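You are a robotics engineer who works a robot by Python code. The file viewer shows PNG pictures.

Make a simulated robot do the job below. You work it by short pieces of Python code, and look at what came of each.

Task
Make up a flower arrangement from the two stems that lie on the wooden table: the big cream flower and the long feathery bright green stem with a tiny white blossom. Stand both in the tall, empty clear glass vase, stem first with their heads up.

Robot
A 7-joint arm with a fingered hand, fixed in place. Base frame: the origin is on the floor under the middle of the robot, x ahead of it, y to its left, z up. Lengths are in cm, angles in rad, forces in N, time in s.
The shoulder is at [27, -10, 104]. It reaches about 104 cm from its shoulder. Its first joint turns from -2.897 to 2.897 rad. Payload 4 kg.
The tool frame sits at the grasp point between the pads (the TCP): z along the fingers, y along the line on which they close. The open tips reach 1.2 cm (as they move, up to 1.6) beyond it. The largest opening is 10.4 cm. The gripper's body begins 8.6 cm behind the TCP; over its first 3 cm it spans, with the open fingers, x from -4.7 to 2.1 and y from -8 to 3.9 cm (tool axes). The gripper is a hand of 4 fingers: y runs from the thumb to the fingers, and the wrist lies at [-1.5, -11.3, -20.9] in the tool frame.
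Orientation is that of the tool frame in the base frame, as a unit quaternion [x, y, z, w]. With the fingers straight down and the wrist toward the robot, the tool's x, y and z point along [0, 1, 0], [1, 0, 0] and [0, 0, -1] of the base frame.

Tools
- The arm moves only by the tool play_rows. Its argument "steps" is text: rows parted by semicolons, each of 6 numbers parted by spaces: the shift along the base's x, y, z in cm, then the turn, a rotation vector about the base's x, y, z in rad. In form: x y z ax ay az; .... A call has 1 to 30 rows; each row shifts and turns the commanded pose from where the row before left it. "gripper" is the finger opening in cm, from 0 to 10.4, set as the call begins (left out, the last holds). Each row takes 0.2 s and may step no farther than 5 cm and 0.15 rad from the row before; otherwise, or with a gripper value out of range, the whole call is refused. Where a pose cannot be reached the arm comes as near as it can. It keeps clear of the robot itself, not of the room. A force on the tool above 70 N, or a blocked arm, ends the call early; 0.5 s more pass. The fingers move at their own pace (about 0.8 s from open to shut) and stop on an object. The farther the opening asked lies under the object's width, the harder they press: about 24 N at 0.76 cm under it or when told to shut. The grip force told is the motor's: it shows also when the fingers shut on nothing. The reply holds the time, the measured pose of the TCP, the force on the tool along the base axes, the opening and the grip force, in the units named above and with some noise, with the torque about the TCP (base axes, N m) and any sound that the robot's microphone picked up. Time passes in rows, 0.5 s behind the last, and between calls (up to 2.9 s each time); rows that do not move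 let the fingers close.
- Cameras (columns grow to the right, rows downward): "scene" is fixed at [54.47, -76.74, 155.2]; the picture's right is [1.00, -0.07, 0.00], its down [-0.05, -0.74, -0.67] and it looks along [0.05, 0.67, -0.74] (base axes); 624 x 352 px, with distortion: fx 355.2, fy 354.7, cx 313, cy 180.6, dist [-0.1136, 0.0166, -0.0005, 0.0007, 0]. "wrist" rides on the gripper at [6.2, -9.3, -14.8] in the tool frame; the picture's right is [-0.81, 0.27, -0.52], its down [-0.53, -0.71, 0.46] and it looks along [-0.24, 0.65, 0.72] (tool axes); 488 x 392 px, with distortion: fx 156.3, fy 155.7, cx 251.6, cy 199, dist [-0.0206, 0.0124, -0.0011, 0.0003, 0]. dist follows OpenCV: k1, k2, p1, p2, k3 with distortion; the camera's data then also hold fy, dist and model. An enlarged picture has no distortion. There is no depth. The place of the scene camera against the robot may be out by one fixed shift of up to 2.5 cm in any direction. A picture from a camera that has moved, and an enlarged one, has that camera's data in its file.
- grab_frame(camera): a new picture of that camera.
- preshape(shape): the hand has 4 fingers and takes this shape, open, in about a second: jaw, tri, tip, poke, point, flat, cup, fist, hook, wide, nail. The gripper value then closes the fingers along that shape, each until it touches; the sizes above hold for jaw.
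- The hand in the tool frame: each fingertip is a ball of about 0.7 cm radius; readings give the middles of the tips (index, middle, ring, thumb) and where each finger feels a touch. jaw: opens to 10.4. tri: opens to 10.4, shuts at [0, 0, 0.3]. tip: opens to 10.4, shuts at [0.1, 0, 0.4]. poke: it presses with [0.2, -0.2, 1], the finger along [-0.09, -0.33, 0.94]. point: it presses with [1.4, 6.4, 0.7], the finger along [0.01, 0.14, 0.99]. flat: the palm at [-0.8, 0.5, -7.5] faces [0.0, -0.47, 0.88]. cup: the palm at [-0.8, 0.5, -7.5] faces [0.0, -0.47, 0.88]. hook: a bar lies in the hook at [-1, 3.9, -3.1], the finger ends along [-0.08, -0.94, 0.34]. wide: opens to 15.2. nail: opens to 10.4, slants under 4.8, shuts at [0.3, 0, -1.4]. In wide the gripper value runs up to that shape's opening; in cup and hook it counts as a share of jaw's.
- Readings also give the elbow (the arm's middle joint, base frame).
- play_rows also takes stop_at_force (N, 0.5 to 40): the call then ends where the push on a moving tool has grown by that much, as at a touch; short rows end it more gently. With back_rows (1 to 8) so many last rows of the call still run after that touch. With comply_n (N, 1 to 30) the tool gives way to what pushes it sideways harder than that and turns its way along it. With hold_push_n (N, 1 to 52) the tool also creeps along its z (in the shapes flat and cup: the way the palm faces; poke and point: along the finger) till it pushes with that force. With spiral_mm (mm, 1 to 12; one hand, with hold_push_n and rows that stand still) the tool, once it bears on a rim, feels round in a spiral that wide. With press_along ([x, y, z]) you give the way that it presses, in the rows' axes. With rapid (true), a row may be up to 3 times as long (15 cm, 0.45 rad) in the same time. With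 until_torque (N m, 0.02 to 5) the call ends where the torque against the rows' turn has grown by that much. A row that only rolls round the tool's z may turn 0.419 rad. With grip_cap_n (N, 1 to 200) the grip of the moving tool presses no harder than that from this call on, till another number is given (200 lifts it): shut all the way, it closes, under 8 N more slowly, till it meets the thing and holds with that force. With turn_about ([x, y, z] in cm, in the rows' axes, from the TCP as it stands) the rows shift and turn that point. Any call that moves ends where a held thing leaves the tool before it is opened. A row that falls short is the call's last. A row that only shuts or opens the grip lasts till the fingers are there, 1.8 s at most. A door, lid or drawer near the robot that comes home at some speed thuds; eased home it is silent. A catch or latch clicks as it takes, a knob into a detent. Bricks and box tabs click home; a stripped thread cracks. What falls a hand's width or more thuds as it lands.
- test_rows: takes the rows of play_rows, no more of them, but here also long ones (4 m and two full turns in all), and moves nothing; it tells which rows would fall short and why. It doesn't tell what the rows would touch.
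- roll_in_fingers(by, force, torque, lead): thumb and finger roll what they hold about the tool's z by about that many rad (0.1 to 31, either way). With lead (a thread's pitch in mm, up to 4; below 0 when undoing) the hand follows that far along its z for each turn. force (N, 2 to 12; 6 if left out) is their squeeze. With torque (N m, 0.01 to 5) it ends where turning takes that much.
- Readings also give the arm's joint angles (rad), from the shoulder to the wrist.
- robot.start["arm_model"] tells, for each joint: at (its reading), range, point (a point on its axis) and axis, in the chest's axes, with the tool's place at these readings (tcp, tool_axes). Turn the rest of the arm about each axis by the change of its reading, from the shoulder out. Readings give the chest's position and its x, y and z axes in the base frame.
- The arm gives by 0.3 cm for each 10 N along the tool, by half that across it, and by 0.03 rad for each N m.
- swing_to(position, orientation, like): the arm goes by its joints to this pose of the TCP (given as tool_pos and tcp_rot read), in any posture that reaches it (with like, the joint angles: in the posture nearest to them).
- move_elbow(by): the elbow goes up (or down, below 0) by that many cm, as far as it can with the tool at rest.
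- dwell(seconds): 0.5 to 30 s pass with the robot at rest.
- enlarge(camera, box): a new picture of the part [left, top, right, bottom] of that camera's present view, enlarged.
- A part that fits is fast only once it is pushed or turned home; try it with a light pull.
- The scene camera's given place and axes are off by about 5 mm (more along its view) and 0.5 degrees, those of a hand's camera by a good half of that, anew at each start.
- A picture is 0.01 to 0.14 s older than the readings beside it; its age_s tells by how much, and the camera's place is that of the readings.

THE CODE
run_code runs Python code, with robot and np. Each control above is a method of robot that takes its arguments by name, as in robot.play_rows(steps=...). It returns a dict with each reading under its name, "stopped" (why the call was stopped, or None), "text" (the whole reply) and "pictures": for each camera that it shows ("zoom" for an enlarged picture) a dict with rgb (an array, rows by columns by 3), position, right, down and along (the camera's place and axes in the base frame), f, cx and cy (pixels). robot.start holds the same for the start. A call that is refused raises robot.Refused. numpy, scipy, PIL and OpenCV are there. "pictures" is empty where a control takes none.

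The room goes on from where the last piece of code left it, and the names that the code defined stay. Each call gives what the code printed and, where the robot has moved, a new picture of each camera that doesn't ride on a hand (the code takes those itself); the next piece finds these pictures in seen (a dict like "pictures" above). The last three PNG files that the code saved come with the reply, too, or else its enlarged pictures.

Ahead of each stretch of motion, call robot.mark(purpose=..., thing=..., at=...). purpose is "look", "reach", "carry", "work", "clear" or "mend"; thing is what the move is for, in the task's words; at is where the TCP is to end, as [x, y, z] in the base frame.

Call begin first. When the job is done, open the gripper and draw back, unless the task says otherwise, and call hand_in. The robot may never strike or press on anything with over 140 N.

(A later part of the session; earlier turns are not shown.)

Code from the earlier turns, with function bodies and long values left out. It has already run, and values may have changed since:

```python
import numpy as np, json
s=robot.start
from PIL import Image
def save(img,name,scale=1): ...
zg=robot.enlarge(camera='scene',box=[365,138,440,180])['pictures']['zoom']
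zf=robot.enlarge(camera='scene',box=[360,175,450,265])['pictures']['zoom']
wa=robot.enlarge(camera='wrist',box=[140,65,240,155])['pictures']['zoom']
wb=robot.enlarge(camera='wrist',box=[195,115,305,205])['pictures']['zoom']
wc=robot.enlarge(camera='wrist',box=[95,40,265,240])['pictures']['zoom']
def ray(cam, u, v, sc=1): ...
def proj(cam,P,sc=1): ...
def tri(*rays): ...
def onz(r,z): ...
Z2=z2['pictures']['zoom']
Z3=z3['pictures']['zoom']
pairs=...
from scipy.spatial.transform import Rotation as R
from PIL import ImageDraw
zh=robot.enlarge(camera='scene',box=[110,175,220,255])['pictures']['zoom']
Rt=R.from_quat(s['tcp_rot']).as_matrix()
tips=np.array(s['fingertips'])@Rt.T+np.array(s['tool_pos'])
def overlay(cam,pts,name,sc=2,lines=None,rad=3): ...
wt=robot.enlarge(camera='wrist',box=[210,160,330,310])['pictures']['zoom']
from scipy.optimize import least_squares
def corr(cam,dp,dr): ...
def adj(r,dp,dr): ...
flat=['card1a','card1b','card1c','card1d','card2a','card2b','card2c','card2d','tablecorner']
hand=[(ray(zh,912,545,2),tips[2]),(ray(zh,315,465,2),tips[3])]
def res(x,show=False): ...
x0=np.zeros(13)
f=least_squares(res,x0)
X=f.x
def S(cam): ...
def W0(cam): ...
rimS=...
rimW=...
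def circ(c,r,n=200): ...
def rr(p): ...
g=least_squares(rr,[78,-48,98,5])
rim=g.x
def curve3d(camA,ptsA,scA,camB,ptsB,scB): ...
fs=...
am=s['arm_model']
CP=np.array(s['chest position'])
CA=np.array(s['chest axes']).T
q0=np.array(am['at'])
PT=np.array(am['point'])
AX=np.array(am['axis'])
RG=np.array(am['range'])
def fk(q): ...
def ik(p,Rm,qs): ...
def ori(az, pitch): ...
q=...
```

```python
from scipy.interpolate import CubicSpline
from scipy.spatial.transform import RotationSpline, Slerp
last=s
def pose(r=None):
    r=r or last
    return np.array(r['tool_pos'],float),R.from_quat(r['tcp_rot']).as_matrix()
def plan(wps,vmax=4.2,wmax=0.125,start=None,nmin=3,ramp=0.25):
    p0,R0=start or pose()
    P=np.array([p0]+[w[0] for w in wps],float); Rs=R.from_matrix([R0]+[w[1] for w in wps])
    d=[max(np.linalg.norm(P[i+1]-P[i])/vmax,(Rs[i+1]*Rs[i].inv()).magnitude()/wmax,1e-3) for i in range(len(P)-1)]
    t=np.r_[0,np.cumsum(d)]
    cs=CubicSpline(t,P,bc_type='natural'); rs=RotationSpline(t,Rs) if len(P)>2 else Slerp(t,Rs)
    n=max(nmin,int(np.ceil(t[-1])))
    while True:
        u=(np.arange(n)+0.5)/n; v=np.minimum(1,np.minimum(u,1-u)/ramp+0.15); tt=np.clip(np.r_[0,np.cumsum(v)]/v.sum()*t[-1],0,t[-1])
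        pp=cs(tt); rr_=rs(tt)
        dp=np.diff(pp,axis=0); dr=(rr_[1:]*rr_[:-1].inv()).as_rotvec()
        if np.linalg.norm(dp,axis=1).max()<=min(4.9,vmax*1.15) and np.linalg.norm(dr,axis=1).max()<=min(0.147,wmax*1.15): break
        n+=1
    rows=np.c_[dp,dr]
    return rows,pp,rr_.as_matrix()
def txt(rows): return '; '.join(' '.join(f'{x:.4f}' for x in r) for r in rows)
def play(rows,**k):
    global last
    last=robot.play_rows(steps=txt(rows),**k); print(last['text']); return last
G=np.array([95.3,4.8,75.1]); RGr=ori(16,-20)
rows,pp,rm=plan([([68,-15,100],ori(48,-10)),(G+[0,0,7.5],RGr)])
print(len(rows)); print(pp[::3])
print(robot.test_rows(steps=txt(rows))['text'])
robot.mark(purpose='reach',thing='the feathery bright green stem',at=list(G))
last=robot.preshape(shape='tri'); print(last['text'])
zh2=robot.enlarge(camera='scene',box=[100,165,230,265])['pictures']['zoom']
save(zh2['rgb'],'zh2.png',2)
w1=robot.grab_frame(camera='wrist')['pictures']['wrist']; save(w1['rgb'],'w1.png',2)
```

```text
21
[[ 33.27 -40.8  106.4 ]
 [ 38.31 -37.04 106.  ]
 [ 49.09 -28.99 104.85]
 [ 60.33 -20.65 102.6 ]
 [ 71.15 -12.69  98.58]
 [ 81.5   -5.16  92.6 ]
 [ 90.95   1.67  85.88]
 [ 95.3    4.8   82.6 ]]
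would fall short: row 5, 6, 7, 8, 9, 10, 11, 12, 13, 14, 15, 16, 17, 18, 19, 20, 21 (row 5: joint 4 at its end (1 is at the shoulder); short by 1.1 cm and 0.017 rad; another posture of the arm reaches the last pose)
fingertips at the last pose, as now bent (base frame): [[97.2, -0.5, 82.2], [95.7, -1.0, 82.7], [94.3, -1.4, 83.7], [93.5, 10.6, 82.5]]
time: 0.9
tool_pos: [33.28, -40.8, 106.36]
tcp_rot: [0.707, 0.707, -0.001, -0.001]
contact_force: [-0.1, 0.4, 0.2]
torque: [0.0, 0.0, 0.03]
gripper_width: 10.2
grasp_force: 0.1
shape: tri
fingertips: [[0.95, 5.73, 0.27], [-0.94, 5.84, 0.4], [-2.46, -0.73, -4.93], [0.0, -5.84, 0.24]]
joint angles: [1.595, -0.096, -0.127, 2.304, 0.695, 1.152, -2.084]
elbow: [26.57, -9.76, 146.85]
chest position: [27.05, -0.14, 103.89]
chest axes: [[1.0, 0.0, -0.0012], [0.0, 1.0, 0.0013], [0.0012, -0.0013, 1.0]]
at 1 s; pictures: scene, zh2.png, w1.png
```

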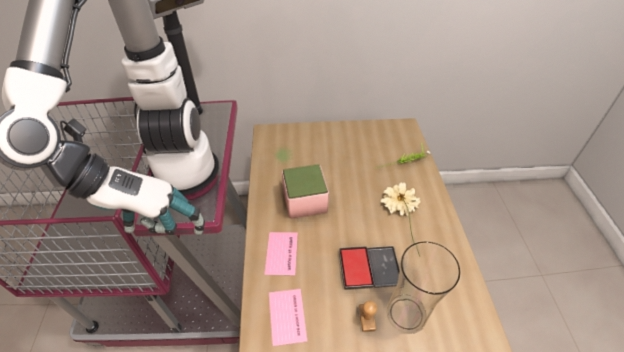

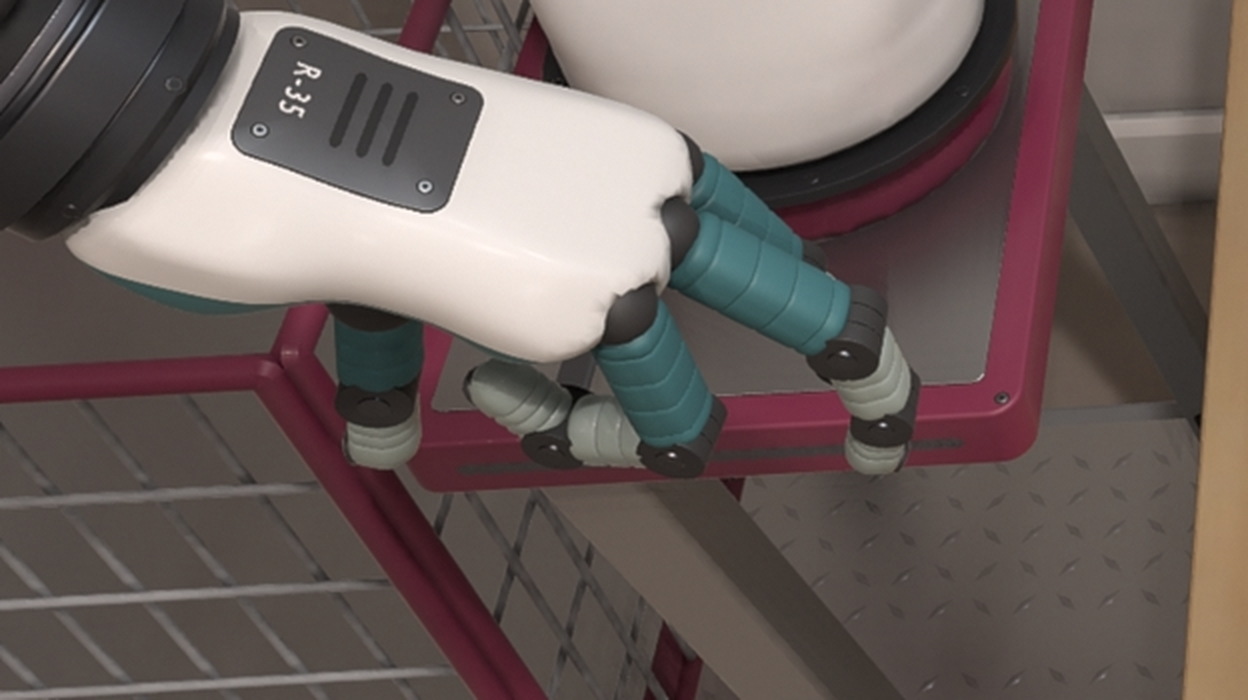

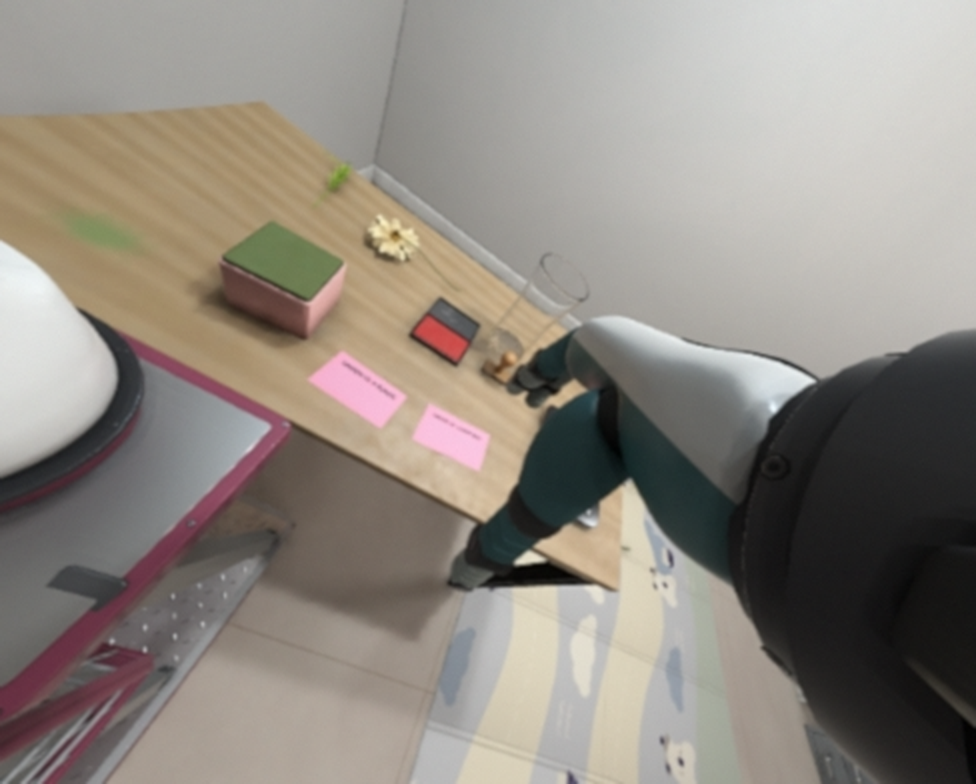

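```python
cands={
'a':[([55,-38,108],ori(68,0)),([78,-20,102],ori(38,-8)),(G+[0,0,7.5],RGr)],
'b':[([60,-38,109],ori(62,0)),([82,-20,102],ori(36,-8)),(G+[0,0,7.5],RGr)],
'c':[([52,-37,107],ori(70,0)),([75,-19,101],ori(40,-8)),(G+[0,0,7.5],RGr)],
}
for k,w in cands.items():
    rows,pp,rm=plan(w); print(k,len(rows),robot.test_rows(steps=txt(rows))['text'])
    q=np.array(last['joint angles']);Q=[]
    for p_,r_ in zip(pp,rm):
        q,e=ik(p_,r_,q);Q.append(q)
    print(np.array(Q)[::3])
```

```text
a 23 every row is in reach
fingertips at the last pose, as now bent (base frame): [[97.5, -0.4, 82.1], [95.9, -1.0, 82.7], [94.4, 5.5, 88.3], [93.5, 10.6, 82.5]]
[[ 1.59 -0.09 -0.12  2.3   0.7   1.14 -2.08]
 [ 1.52 -0.14 -0.02  2.33  0.77  1.02 -1.89]
 [ 1.4  -0.18  0.25  2.33  0.85  0.7  -1.41]
 [ 1.63 -0.2   0.93  2.29  0.53  0.36 -0.53]
 [ 2.07 -0.66  1.54  2.14  0.66  0.5  -0.05]
 [ 2.11 -1.07  1.63  1.85  0.68  0.82  0.39]
 [ 2.18 -1.32  1.7   1.47  0.67  1.15  0.76]
 [ 2.31 -1.47  1.75  1.05  0.67  1.43  1.04]]
b 24 every row is in reach
fingertips at the last pose, as now bent (base frame): [[97.5, -0.4, 82.2], [95.9, -1.0, 82.7], [94.4, 5.5, 88.3], [93.5, 10.6, 82.5]]
[[ 1.59 -0.09 -0.12  2.3   0.7   1.14 -2.08]
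 [ 1.53 -0.14 -0.02  2.32  0.77  1.02 -1.88]
 [ 1.41 -0.17  0.24  2.3   0.83  0.72 -1.4 ]
 [ 1.48 -0.12  0.75  2.23  0.42  0.39 -0.49]
 [ 2.18 -0.49  1.63  2.09  0.46  0.44  0.02]
 [ 2.19 -0.9   1.71  1.85  0.54  0.71  0.4 ]
 [ 2.21 -1.18  1.78  1.53  0.55  1.02  0.74]
 [ 2.3  -1.38  1.83  1.14  0.57  1.33  1.03]
 [ 2.38 -1.46  1.86  0.88  0.58  1.5   1.18]]
c 23 every row is in reach
fingertips at the last pose, as now bent (base frame): [[97.5, -0.4, 82.2], [95.9, -1.0, 82.7], [94.4, 5.5, 88.3], [93.5, 10.6, 82.5]]
[[ 1.59 -0.09 -0.12  2.3   0.7   1.14 -2.08]
 [ 1.53 -0.15 -0.02  2.35  0.78  1.01 -1.9 ]
 [ 1.41 -0.22  0.26  2.39  0.88  0.68 -1.45]
 [ 1.63 -0.28  0.93  2.38  0.72  0.35 -0.68]
 [ 1.99 -0.75  1.47  2.22  0.81  0.52 -0.17]
 [ 2.04 -1.14  1.57  1.92  0.79  0.85  0.3 ]
 [ 2.14 -1.38  1.64  1.51  0.76  1.17  0.7 ]
 [ 2.3  -1.47  1.75  1.06  0.68  1.43  1.04]]
at 1 s; pictures: scene
```

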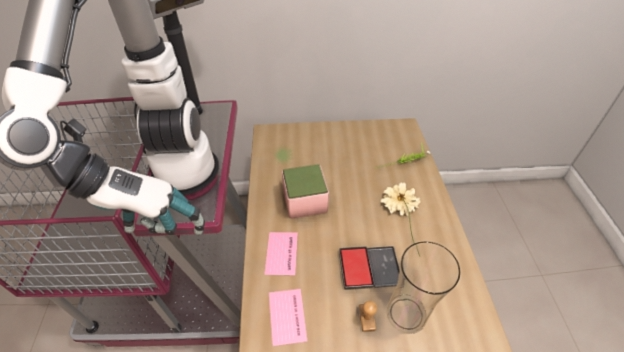

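```python
def longrows(wps,start=None):
    p,Rm=start or pose(); o=[]
    for P_,R_ in wps:
        P_=np.array(P_,float); o.append(np.r_[P_-p,R.from_matrix(R_@Rm.T).as_rotvec()]); p,Rm=P_,R_
    return np.array(o)
seq=cands['a']+[(G,RGr),(G+[-1,-1,8],RGr),([88,-18,105],ori(22,25)),([81,-46,116],ori(30,65)),([81,-46,97.5],ori(30,58)),([75,-48,108],ori(30,55)),([80,-28,102],ori(62,20)),([85.4,-14,86],ori(95,-10)),([85.4,-14,77.6],ori(95,-10)),([85.4,-15,88],ori(95,-10)),([82,-28,112],ori(65,35)),([79,-47,118],ori(35,75)),([79,-47,99],ori(35,75)),([65,-52,108],ori(35,70))]
t=robot.test_rows(steps=txt(longrows(seq)));print(t['text']); print(t.keys())
```

```text
every row is in reach
fingertips at the last pose, as now bent (base frame): [[68.7, -56.3, 108.9], [68.3, -56.6, 107.2], [59.9, -54.4, 107.5], [61.7, -46.9, 108.1]]
dict_keys(['stopped', 'text', 'every row is in reach', 'fingertips at the last pose, as now bent (base frame)', 'pictures'])
at 1 s; pictures: scene
```

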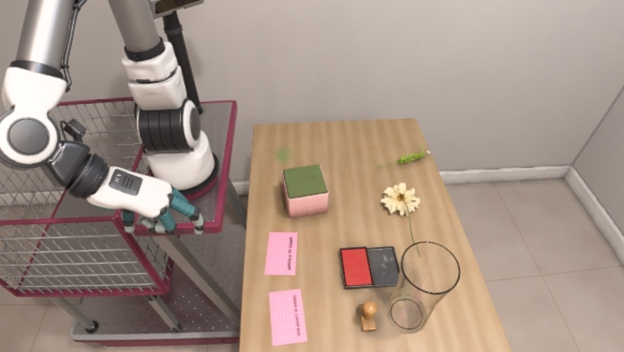

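```python
rows,pp,rm=plan(cands['a'])
robot.mark(purpose='reach',thing='the feathery bright green stem',at=list(G))
r=play(rows,gripper=6.0)
w2=robot.grab_frame(camera='wrist')['pictures']['wrist']; save(w2['rgb'],'w2.png',2)
def box_for(cam,pts,m=10):
    uv=proj(cam,np.array(pts,float)); H,W=cam['rgb'].shape[:2]
    return [int(max(0,uv[:,0].min()-m)),int(max(0,uv[:,1].min()-m)),int(min(W,uv[:,0].max()+m)),int(min(H,uv[:,1].max()+m))]
w2g=robot.enlarge(camera='wrist',box=box_for(w2,[[80.7,1.2,74.3],[99.4,13,74.3],[100,5.8,75.8]]))['pictures']['zoom']
overlay(w2g,[[80.67,1.22,74.35],[88.22,2.73,74.9],[99.37,12.94,74.27],[99.17,5.79,75.82],G],'w2g.png')
w2f=robot.enlarge(camera='wrist',box=box_for(w2,[[79,-13,76],[91,-14,76],[86,-7,76],[86.8,-31,74]],6))['pictures']['zoom']
overlay(w2f,list(fs)+[[85.27,-13.63,78.06]],'w2f.png')
```

```text
time: 6.7
tool_pos: [95.12, 4.84, 82.82]
tcp_rot: [0.975, 0.136, -0.172, 0.025]
contact_force: [-0.1, 0.1, -0.3]
torque: [0.01, 0.0, 0.01]
gripper_width: 5.94
grasp_force: 0.1
shape: tri
fingertips: [[0.9, 3.64, 0.43], [-0.83, 3.7, 0.36], [-2.54, -0.67, -5.57], [-0.01, -3.82, 0.28]]
joint angles: [2.388, -1.395, 2.005, 0.901, 0.429, 1.463, 1.234]
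elbow: [60.28, 15.93, 109.72]
joints allow a turn about the tool's z of: [0.349, -2.793]
chest position: [27.31, 0.05, 103.88]
chest axes: [[1.0, 0.0, -0.002], [0.0, 1.0, -0.0002], [0.002, 0.0002, 1.0]]
at 7 s; pictures: scene, w2.png, w2g.png, w2f.png
```

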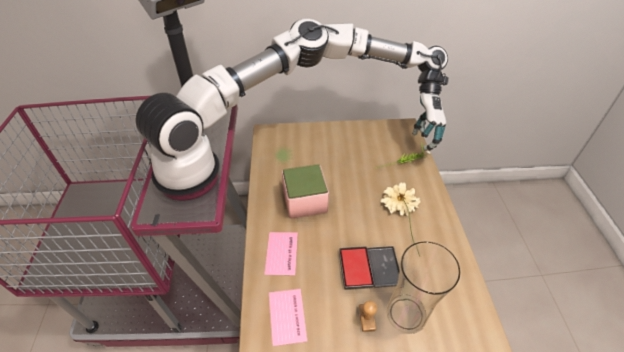

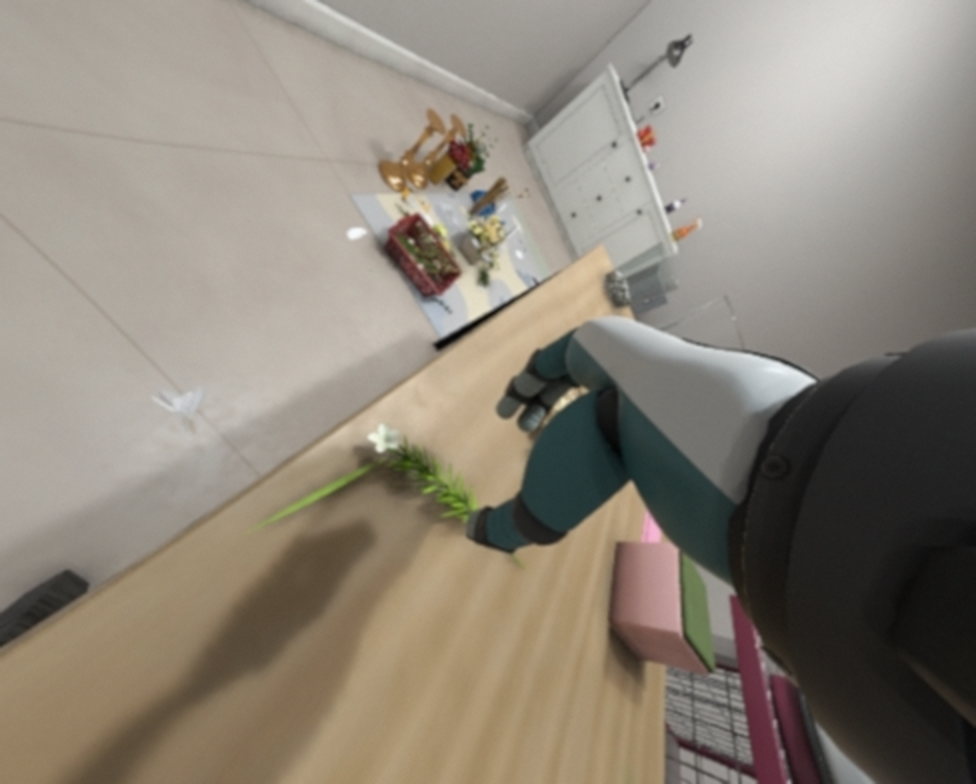

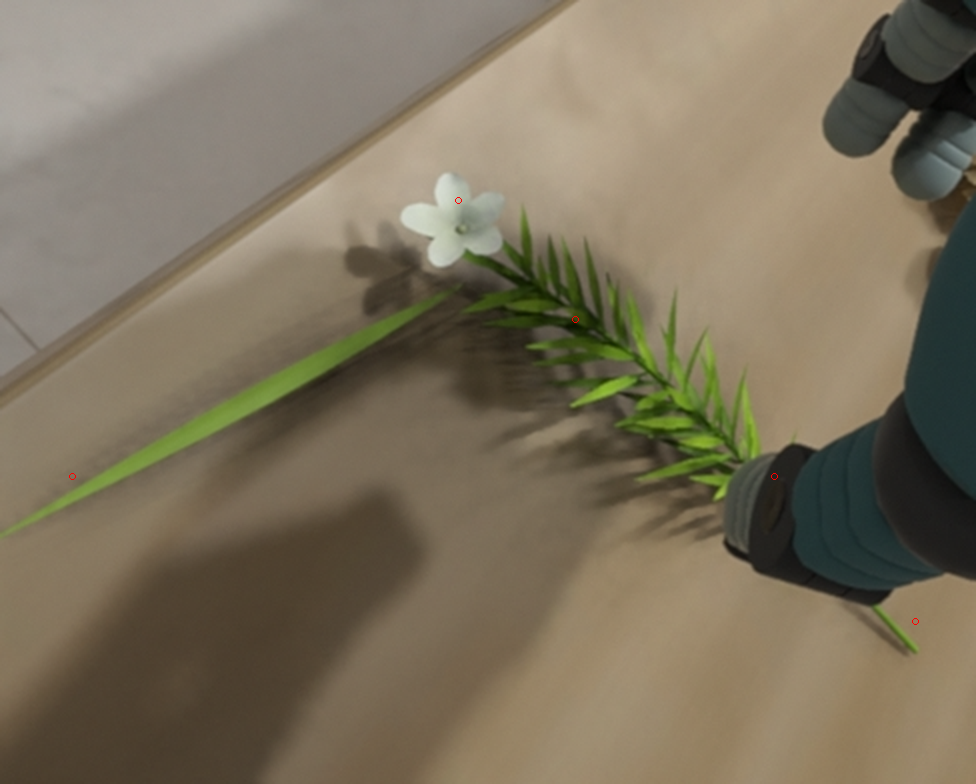

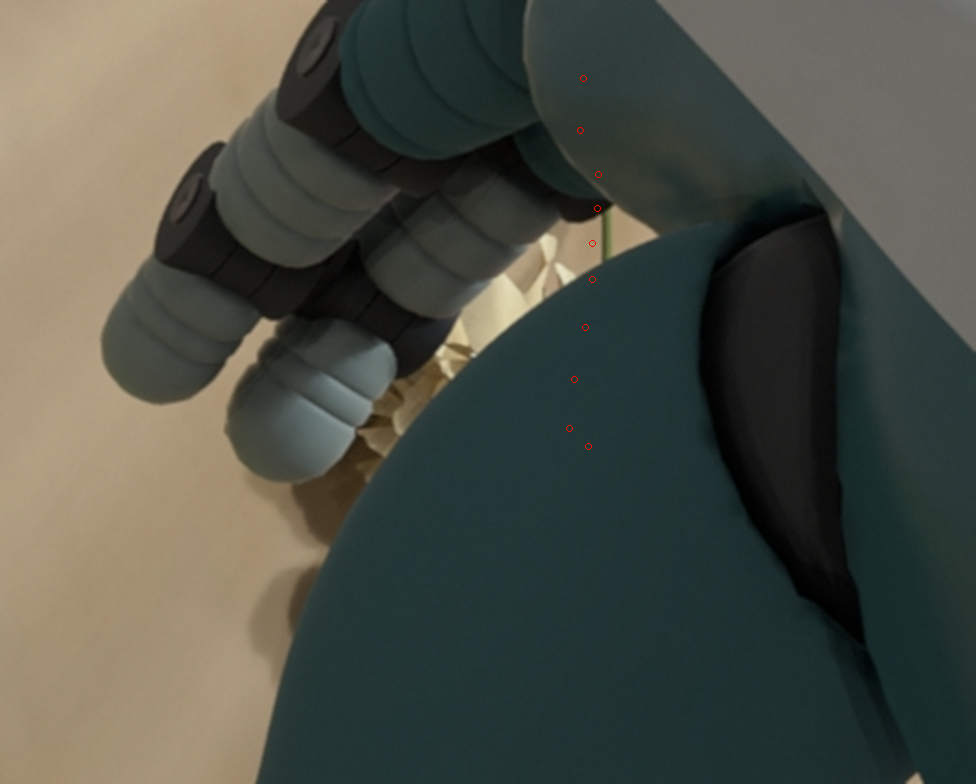

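```python
r2=last
w2h=robot.enlarge(camera='wrist',box=[115,195,275,295])['pictures']['zoom']
save(w2h['rgb'],'w2h.png',3)
zh3=robot.enlarge(camera='scene',box=[385,110,465,175])['pictures']['zoom']
def tips_of(r):
    p,Rm=pose(r); return np.array(r['fingertips'])@Rm.T+p
overlay(S(zh3),tips_of(last),'zh3.png'); print(tips_of(last),proj(S(zh3),tips_of(last),2))
w2b=robot.enlarge(camera='wrist',box=[280,110,385,345])['pictures']['zoom']
save(w2b['rgb'],'w2b.png',2)
```

```text
[[96.79  1.53 82.11]
 [95.27  1.03 82.77]
 [94.47  5.36 88.92]
 [93.97  8.48 82.55]] [[661.84 406.12]
 [620.23 402.95]
 [601.26 138.07]
 [505.88 243.21]]
at 7 s; pictures: w2h.png, zh3.png, w2b.png
```

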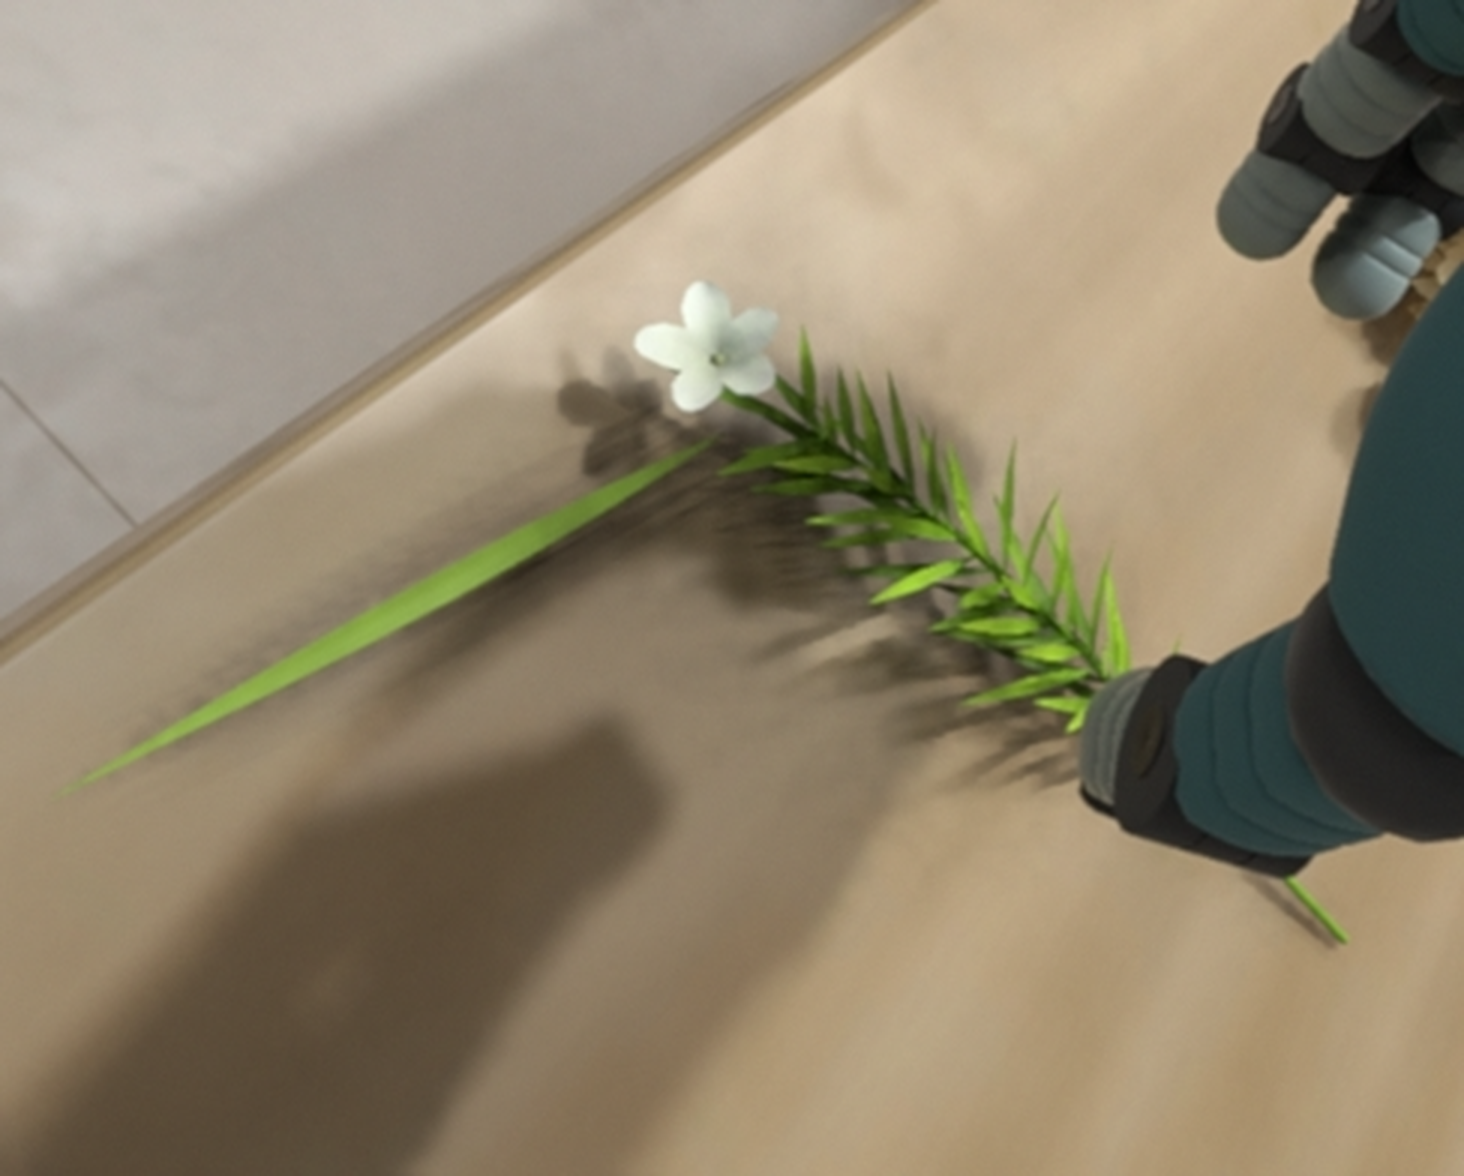

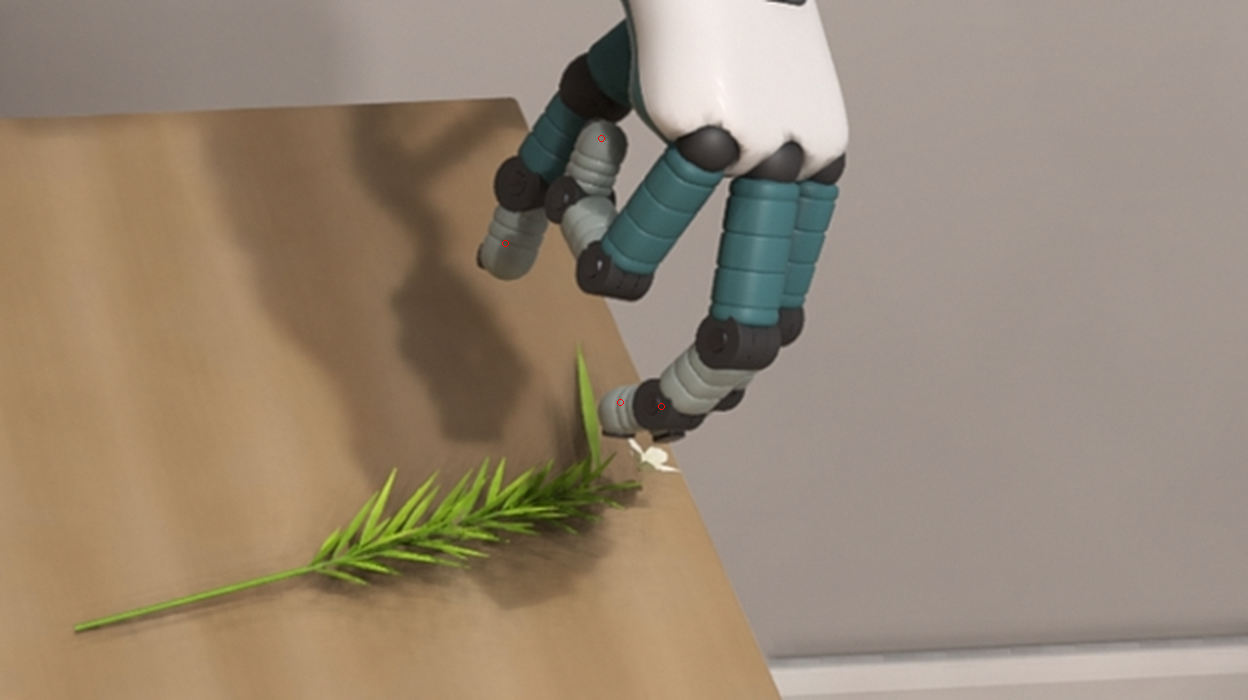

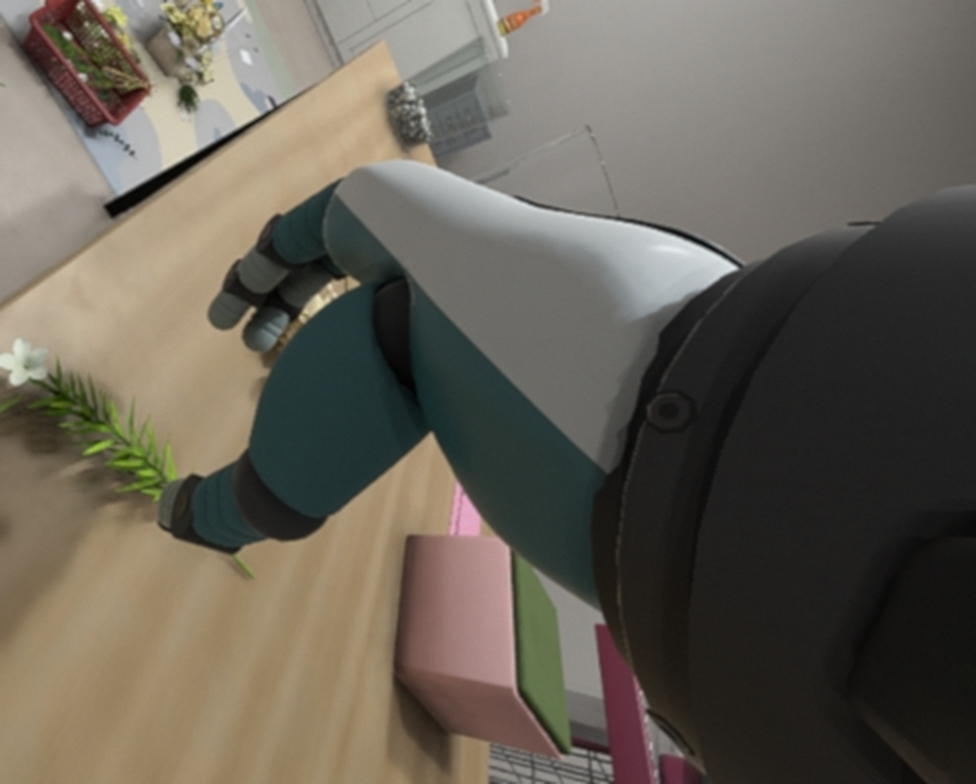

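```python
# observations: (kind, ray, toolR)
Rs0=pose(s)[1]; Rs2=pose(r2)[1]
obs={k:[('s',a,None),('w',b,Rs0)] for k,(a,b) in pairs.items() if k not in('g_blossom',)}
obs['g_end'].append(('w',ray(w2h,1346,940,3),Rs2))
obs['g_leaftip'].append(('w',ray(w2h,58,797,3),Rs2))
obs['g_leafbase']=[('s',ray(zg,970,277,2),None),('w',ray(w2h,720,437,3),Rs2)]
obs['g_l1']=[('s',ray(zg,653,258,2),None),('w',ray(w2h,963,705,3),Rs2),('w',ray(wa,266,177,2),Rs0)]
obs['g_bl']=[('s',ray(zg,1092,259,2),None),('w',ray(w2h,700,282,3),Rs2)]
t2=tips_of(r2)
hand=[(ray(zh,912,545,2),tips[2],0.4),(ray(zh,315,465,2),tips[3],0.4),(ray(zh3,508,253,2),t2[3],0.15),(ray(zh3,623,409,2),t2[1],0.15)]
def adjo(o,x):
    k,r,Rt=o
    return adj(r,x[:3],x[3:6]) if k=='s' else adj(r,Rt@x[6:9],Rt@x[9:12])
def res(x,show=False):
    o=[]
    for k,L in obs.items():
        rs=[adjo(a,x) for a in L]
        P,r=tri(*rs)
        for (oo,d),e in zip(rs,r): o+=list(e/(0.05+0.001*np.linalg.norm(P-oo)))
        if k in flat: o.append((P[2]-x[12])/0.3)
        if k in('g_end','f_end'): o.append((P[2]-x[12]-0.2)/0.2)
        if show: print(k,P,[round(np.linalg.norm(e),2) for e in r])
    for a,P,sg in hand:
        oo,d=adj(a,x[:3],x[3:6]); e=(np.eye(3)-np.outer(d,d))@(P-oo); o+=list(e/sg)
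        if show: print('hand',e)
    o+=list(x[:3]/1.5)+list(x[3:6]/0.006)+list(x[6:9]/0.25)+list(x[9:12]/0.005)
    return np.array(o)
f=least_squares(res,X,loss='soft_l1');X=f.x;print(X[:3],X[3:6]*57.3,X[6:9],X[9:12]*57.3,X[12]);res(X,True)
def Wc(cam,r):
    Rt=pose(r)[1]; return corr(cam,Rt@X[6:9],Rt@X[9:12])
def W0(cam): return Wc(cam,s)
ga=curve3d(S(zg),[(600,382),(700,350),(800,328),(900,300)],2,Wc(w2h,r2),[(1130,705),(1098,672),(1040,610),(975,555),(915,495),(840,450),(780,415)],3)
print(ga)
g=least_squares(rr,[78,-48,98,5]);print('rim',g.x,g.fun.std())
```

```text
[ 1.37  0.95 -0.92] [ 0.54 -0.15  0.08] [0.17 0.19 0.07] [-0.05  0.07 -0.18] 73.8674147043485
g_end [80.61  1.67 74.3 ] [np.float64(0.08), np.float64(0.07), np.float64(0.04)]
g_leafstart [88.32  3.36 74.68] [np.float64(0.02), np.float64(0.02)]
g_leaftip [99.65 13.93 73.85] [np.float64(0.06), np.float64(0.21), np.float64(0.17)]
f_end [ 86.94 -30.5   73.65] [np.float64(0.09), np.float64(0.09)]
f_end2 [ 86.9  -30.55  73.74] [np.float64(0.08), np.float64(0.08)]
f_knob [ 85.37 -13.12  77.85] [np.float64(0.0), np.float64(0.0)]
stampknob [ 70.24 -46.07  80.05] [np.float64(0.01), np.float64(0.01)]
red1 [ 66.51 -28.01  75.19] [np.float64(0.01), np.float64(0.01)]
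red2 [ 72.67 -28.09  75.21] [np.float64(0.04), np.float64(0.04)]
card1a [ 47.63 -20.67  74.42] [np.float64(0.15), np.float64(0.15)]
card1b [ 55.59 -20.88  73.4 ] [np.float64(0.02), np.float64(0.02)]
card1c [ 54.48 -33.64  73.73] [np.float64(0.12), np.float64(0.12)]
card1d [ 46.86 -33.04  73.89] [np.float64(0.09), np.float64(0.09)]
card2a [ 47.85 -37.98  74.27] [np.float64(0.05), np.float64(0.05)]
card2b [ 55.81 -37.39  73.41] [np.float64(0.12), np.float64(0.12)]
card2c [ 56.44 -50.2   73.91] [np.float64(0.05), np.float64(0.05)]
card2d [ 48.81 -50.64  74.18] [np.float64(0.06), np.float64(0.06)]
tablecorner [100.88  26.99  73.77] [np.float64(0.05), np.float64(0.05)]
g_leafbase [97.9   6.26 74.98] [np.float64(0.04), np.float64(0.04)]
g_l1 [91.8   6.23 75.67] [np.float64(0.46), np.float64(0.39), np.float64(0.12)]
g_bl [100.01   5.62  75.92] [np.float64(0.01), np.float64(0.01)]
hand [-0.08 -0.13 -0.06]
hand [ 0.12 -0.03 -0.09]
hand [0.02 0.01 0.03]
hand [ 0.01 -0.06 -0.06]
[[89.68  3.43 75.28]
 [91.72  3.89 75.59]
 [93.85  4.37 75.59]
 [96.    4.97 75.65]]
rim [ 79.79 -45.36  96.     5.42] 0.09035600589238724
at 7 s; pictures: none, as the robot has not moved
```

```python
rim=g.x; ZT=X[12]
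G=np.array([95.25,4.8,75.75])
robot.mark(purpose='reach',thing='the feathery bright green stem',at=list(G))
rows,pp,rm=plan([(G,RGr)],vmax=2.0,nmin=5); print(rows)
r=play(rows)
if r['stopped'] is None and np.linalg.norm(r['contact_force'])<4:
    r=play(np.zeros((1,6)),gripper=0,grip_cap_n=10)
r3=last
w3=robot.enlarge(camera='wrist',box=[170,170,310,300])['pictures']['zoom']; save(w3['rgb'],'w3.png',2)
zh4=robot.enlarge(camera='scene',box=[370,125,450,185])['pictures']['zoom']; save(zh4['rgb'],'zh4.png',2)
```

```text
[[ 0.02 -0.01 -0.95  0.    0.    0.  ]
 [ 0.03 -0.01 -1.72  0.    0.    0.  ]
 [ 0.03 -0.01 -1.72  0.    0.    0.  ]
 [ 0.03 -0.01 -1.72  0.    0.    0.  ]
 [ 0.02 -0.01 -0.95  0.    0.    0.  ]]
time: 8.1
tool_pos: [95.32, 4.83, 75.64]
tcp_rot: [0.975, 0.137, -0.173, 0.025]
contact_force: [0.2, -0.8, 1.5]
torque: [0.02, 0.02, 0.02]
gripper_width: 5.94
grasp_force: 0.1
shape: tri
fingertips: [[0.9, 3.64, 0.43], [-0.83, 3.7, 0.36], [-2.54, -0.67, -5.57], [-0.01, -3.82, 0.28]]
joint angles: [2.428, -1.47, 2.107, 0.852, 0.391, 1.403, 1.325]
elbow: [61.38, 15.07, 106.27]
joints allow a turn about the tool's z of: [0.175, -2.793]
chest position: [27.31, 0.05, 103.88]
chest axes: [[1.0, 0.0, -0.002], [0.0, 1.0, -0.0002], [0.002, 0.0002, 1.0]]
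time: 10.2
tool_pos: [95.31, 4.82, 75.69]
tcp_rot: [0.975, 0.137, -0.172, 0.025]
contact_force: [-0.8, 0.4, 0.7]
mean force: [0.11, 0.1, 0.02]
torque: [0.01, -0.03, 0.01]
gripper_width: 0.52
grasp_force: 4.6
shape: tri
fingertips: [[0.95, 0.92, 0.56], [-0.98, 0.96, 0.5], [-2.54, -0.67, -5.57], [-0.11, -1.6, 0.4]]
touch: [[0.86, 1.18, -1.56], [-0.85, 1.32, -0.54], -, [0.03, -1.69, -1.64]]
joint angles: [2.428, -1.468, 2.107, 0.853, 0.391, 1.403, 1.323]
elbow: [61.38, 15.07, 106.27]
joints allow a turn about the tool's z of: [0.175, -2.793]
chest position: [27.31, 0.05, 103.88]
chest axes: [[1.0, 0.0, -0.002], [0.0, 1.0, -0.0002], [0.002, 0.0002, 1.0]]
at 10 s; pictures: scene, w3.png, zh4.png
```

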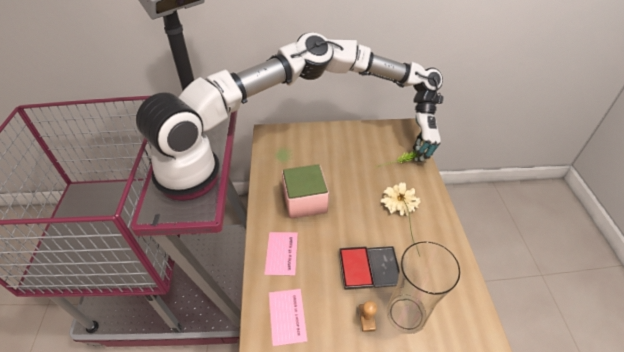

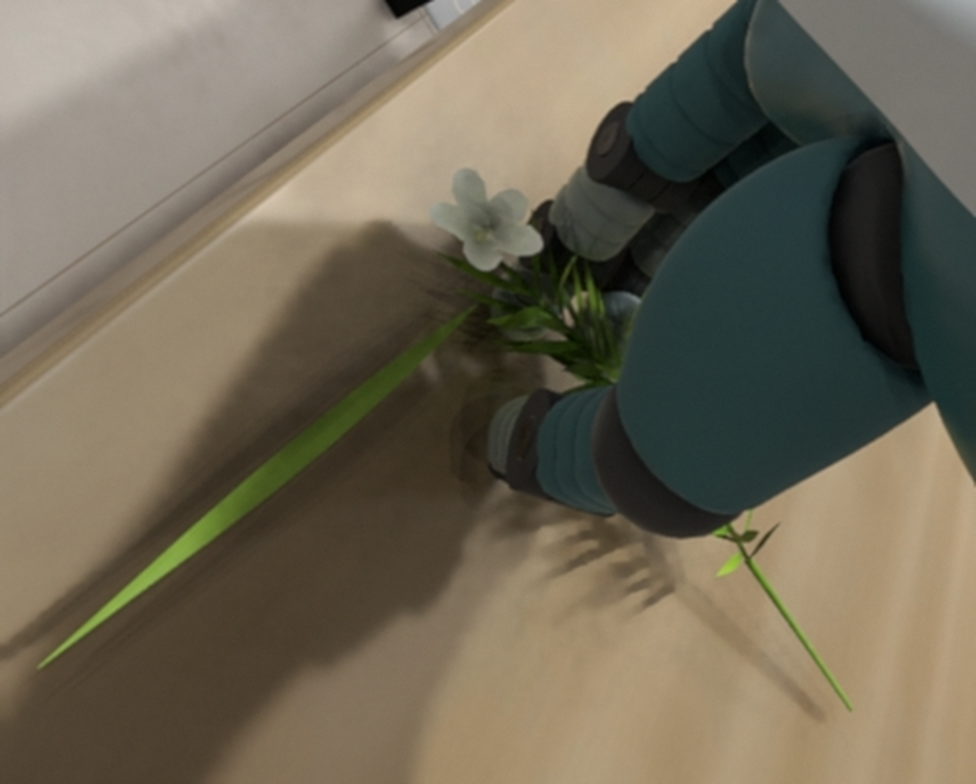

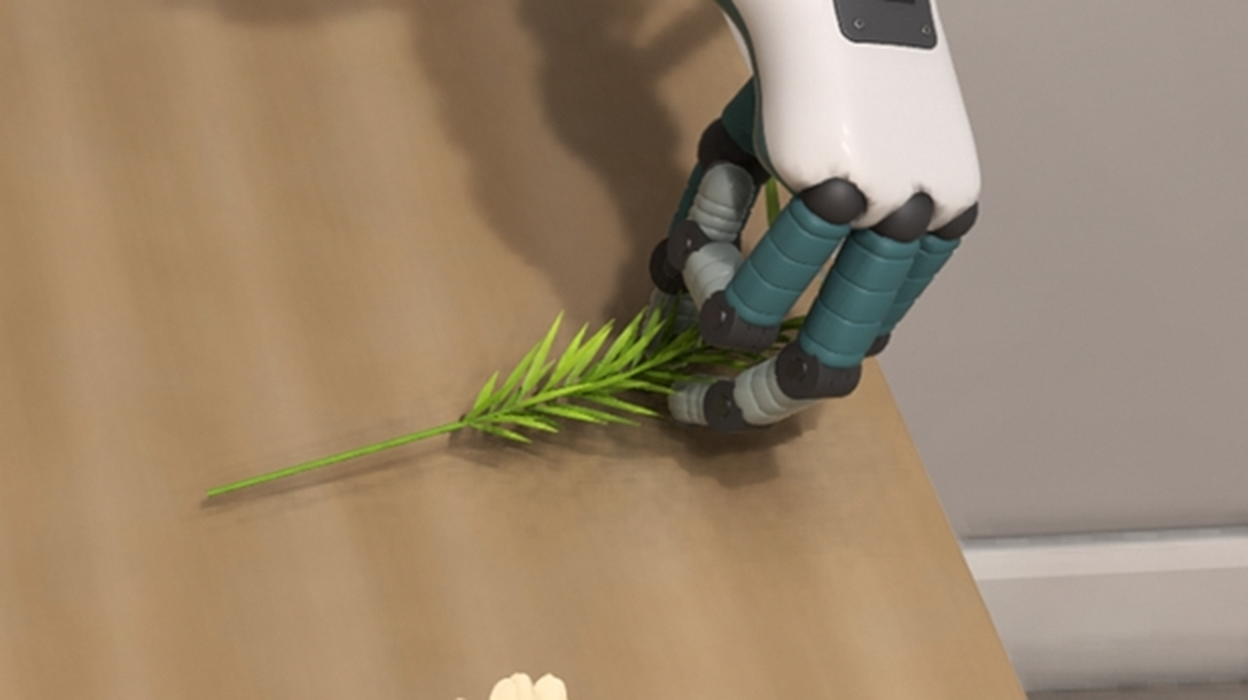

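```python
p3,R3=pose(r3)
c3=Wc(w3,r3)
E,e1=tri(ray(S(zh4),207,494,2),ray(c3,851,711,2)); L0,e2=tri(ray(S(zh4),466,423,2),ray(c3,748,560,2))
print(E,e1,L0,e2)
tl=lambda P:(np.array(P)-p3)@R3
print('end',tl(E),'leafstart',tl(L0))
# leaf tip: along the wrist ray, at known distance from the end
d0=np.linalg.norm(np.array([99.65,13.93,73.85])-[80.61,1.67,74.3])
def at_dist(r,C,d):
    o,v=r; b=(o-C)@v; c=(o-C)@(o-C)-d*d; D=b*b-c
    return [o+v*(-b+sg*np.sqrt(max(D,0))) for sg in(1,-1)],D
print('leaf tip',d0,at_dist(ray(c3,38,667,2),E,d0))
print('leaf base',at_dist(ray(c3,474,308,2),E,np.linalg.norm(np.array([97.9,6.26,74.98])-[80.61,1.67,74.3])))
for zz in (74,75,76,77): print(zz,onz(ray(c3,38,667,2),zz),onz(ray(c3,474,308,2),zz+1),onz(ray(c3,485,235,2),zz+2))
```

```text
[80.59  1.68 74.82] [array([-0.07,  0.07,  0.04]), array([ 0.07, -0.07, -0.04])] [87.98  3.12 75.68] [array([-0.08,  0.07,  0.03]), array([ 0.08, -0.07, -0.03])]
end [-13.81  -1.04   5.96] leafstart [-7.05 -0.39  2.59]
leaf tip 22.650203089597237 ([array([91.58, 10.21, 56.94]), array([99.24, 14.42, 76.59])], np.float64(115.55853856301803))
leaf base ([array([90.71, -6.17, 62.31]), array([97.77,  6.53, 76.2 ])], np.float64(100.98293951515461))
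74 [98.23 13.86 74.  ] [97.16  5.44 75.  ] [98.43  5.17 76.  ]
75 [98.62 14.08 75.  ] [97.67  6.35 76.  ] [98.87  6.19 77.  ]
76 [99.01 14.29 76.  ] [98.18  7.27 77.  ] [99.31  7.21 78.  ]
77 [99.4 14.5 77. ] [98.68  8.18 78.  ] [99.75  8.23 79.  ]
at 10 s; pictures: none, as the robot has not moved
```

```python
gp={'end':tl(E),'ls':tl(L0),'top':tl([99.6,6.5,77.8]),'lb':tl([97.77,6.53,76.2]),'lt':tl([99.24,14.42,76.6])}
print(gp)
def ori3(az,pitch,roll):
    a=np.radians(az); return R.from_rotvec(np.radians(roll)*np.array([np.cos(a),np.sin(a),0])).as_matrix()@ori(az,pitch)
def rel(P,az=30):
    a=np.radians(az); d=np.array(P)-rim[:3]; return np.array([d@[np.cos(a),np.sin(a),0],d@[np.sin(a),-np.cos(a),0],d[2]])
def unrel(v,az=30):
    a=np.radians(az); return rim[:3]+v[0]*np.array([np.cos(a),np.sin(a),0])+v[1]*np.array([np.sin(a),-np.cos(a),0])+[0,0,v[2]]
Rrel=ori3(30,54,5); Prel=unrel([1.3,2.4,2.2])
for k,v in gp.items(): print(k,rel(Prel+Rrel@v))
Rab=ori3(30,58,4); Pab=unrel([1.3,1.8,17.5])
w=[([94.8,3.6,82],ori(17,-15)),([90.5,-12,102.5],ori(22,18)),([84.5,-33,114.5],ori3(27,48,2)),(Pab,Rab)]
rows,pp,rm=plan(w,vmax=4.0,wmax=0.11); print(len(rows))
for p_,r_ in zip(pp,rm): print(p_,p_+r_@gp['end'],rel(p_+r_@gp['end']))
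print(robot.test_rows(steps=txt(rows))['text'])
```

```text
{'end': array([-13.81,  -1.04,   5.96]), 'ls': array([-7.05, -0.39,  2.59]), 'top': array([ 3.59, -0.43, -3.55]), 'lb': array([ 2.49, -0.96, -1.45]), 'lt': array([ 5.72, -8.14, -3.07])}
end [ -2.     0.08 -12.33]
ls [-0.75  1.38 -4.97]
top [0.53 2.41 7.21]
lb [1.59 1.69 5.14]
lt [ 2.18 -5.15  9.32]
21
[95.31  4.82 75.69] [80.59  1.68 74.82] [ 24.21 -40.34 -21.18]
[95.24  4.67 76.7 ] [80.54  1.49 75.62] [ 24.07 -40.2  -20.38]
[95.1   4.38 78.48] [80.45  1.14 77.05] [ 23.82 -39.94 -18.95]
[94.89  3.86 80.99] [80.32  0.54 79.04] [ 23.41 -39.49 -16.96]
[94.57  2.89 84.13] [80.14 -0.53 81.4 ] [ 22.72 -38.64 -14.6 ]
[94.08  1.19 87.74] [79.93 -2.35 83.9 ] [ 21.63 -37.18 -12.1 ]
[93.49 -1.   91.12] [79.76 -4.6  86.04] [ 20.36 -35.31  -9.96]
[92.81 -3.57 94.32] [79.65 -7.18 87.92] [ 18.97 -33.13  -8.08]
[92.05 -6.44 97.36] [ 79.6  -10.    89.64] [ 17.52 -30.72  -6.36]
[ 91.21  -9.51 100.28] [ 79.61 -12.94  91.28] [ 16.05 -28.17  -4.72]
[ 90.29 -12.71 103.12] [ 79.65 -15.92  92.93] [ 14.6  -25.57  -3.07]
[ 89.32 -15.96 105.86] [ 79.69 -18.87  94.63] [ 13.16 -22.99  -1.37]
[ 88.3  -19.28 108.42] [ 79.73 -21.83  96.28] [ 11.72 -20.41   0.28]
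[ 87.27 -22.7  110.68] [ 79.74 -24.82  97.79] [ 10.23 -17.81   1.79]
[ 86.26 -26.22 112.53] [ 79.71 -27.89  99.05] [  8.67 -15.17   3.05]
[ 85.27 -29.86 113.86] [ 79.63 -31.06  99.93] [  7.01 -12.46   3.93]
[ 84.35 -33.66 114.57] [ 79.48 -34.4  100.32] [ 5.22 -9.65  4.32]
[ 83.49 -37.6  114.63] [ 79.27 -37.89 100.16] [ 3.29 -6.73  4.16]
[ 82.83 -40.91 114.33] [ 79.08 -40.83  99.73] [ 1.65 -4.27  3.73]
[ 82.34 -43.47 113.97] [ 78.94 -43.11  99.28] [ 0.39 -2.37  3.28]
[ 82.   -45.26 113.67] [ 78.86 -44.71  98.94] [-0.48 -1.03  2.94]
[ 81.81 -46.27 113.5 ] [ 78.81 -45.6   98.74] [-0.97 -0.28  2.74]
would fall short: row 15, 20, 21 (row 15: joint 1 at its end (1 is at the shoulder); short by 2.5 cm and 0.052 rad; another posture of the arm reaches the last pose)
fingertips at the last pose, as now bent (base frame): [[83.1, -46.5, 113.9], [82.2, -46.8, 112.4], [76.3, -48.6, 114.3], [81.3, -44.6, 113.3]]
at 10 s; pictures: scene
```

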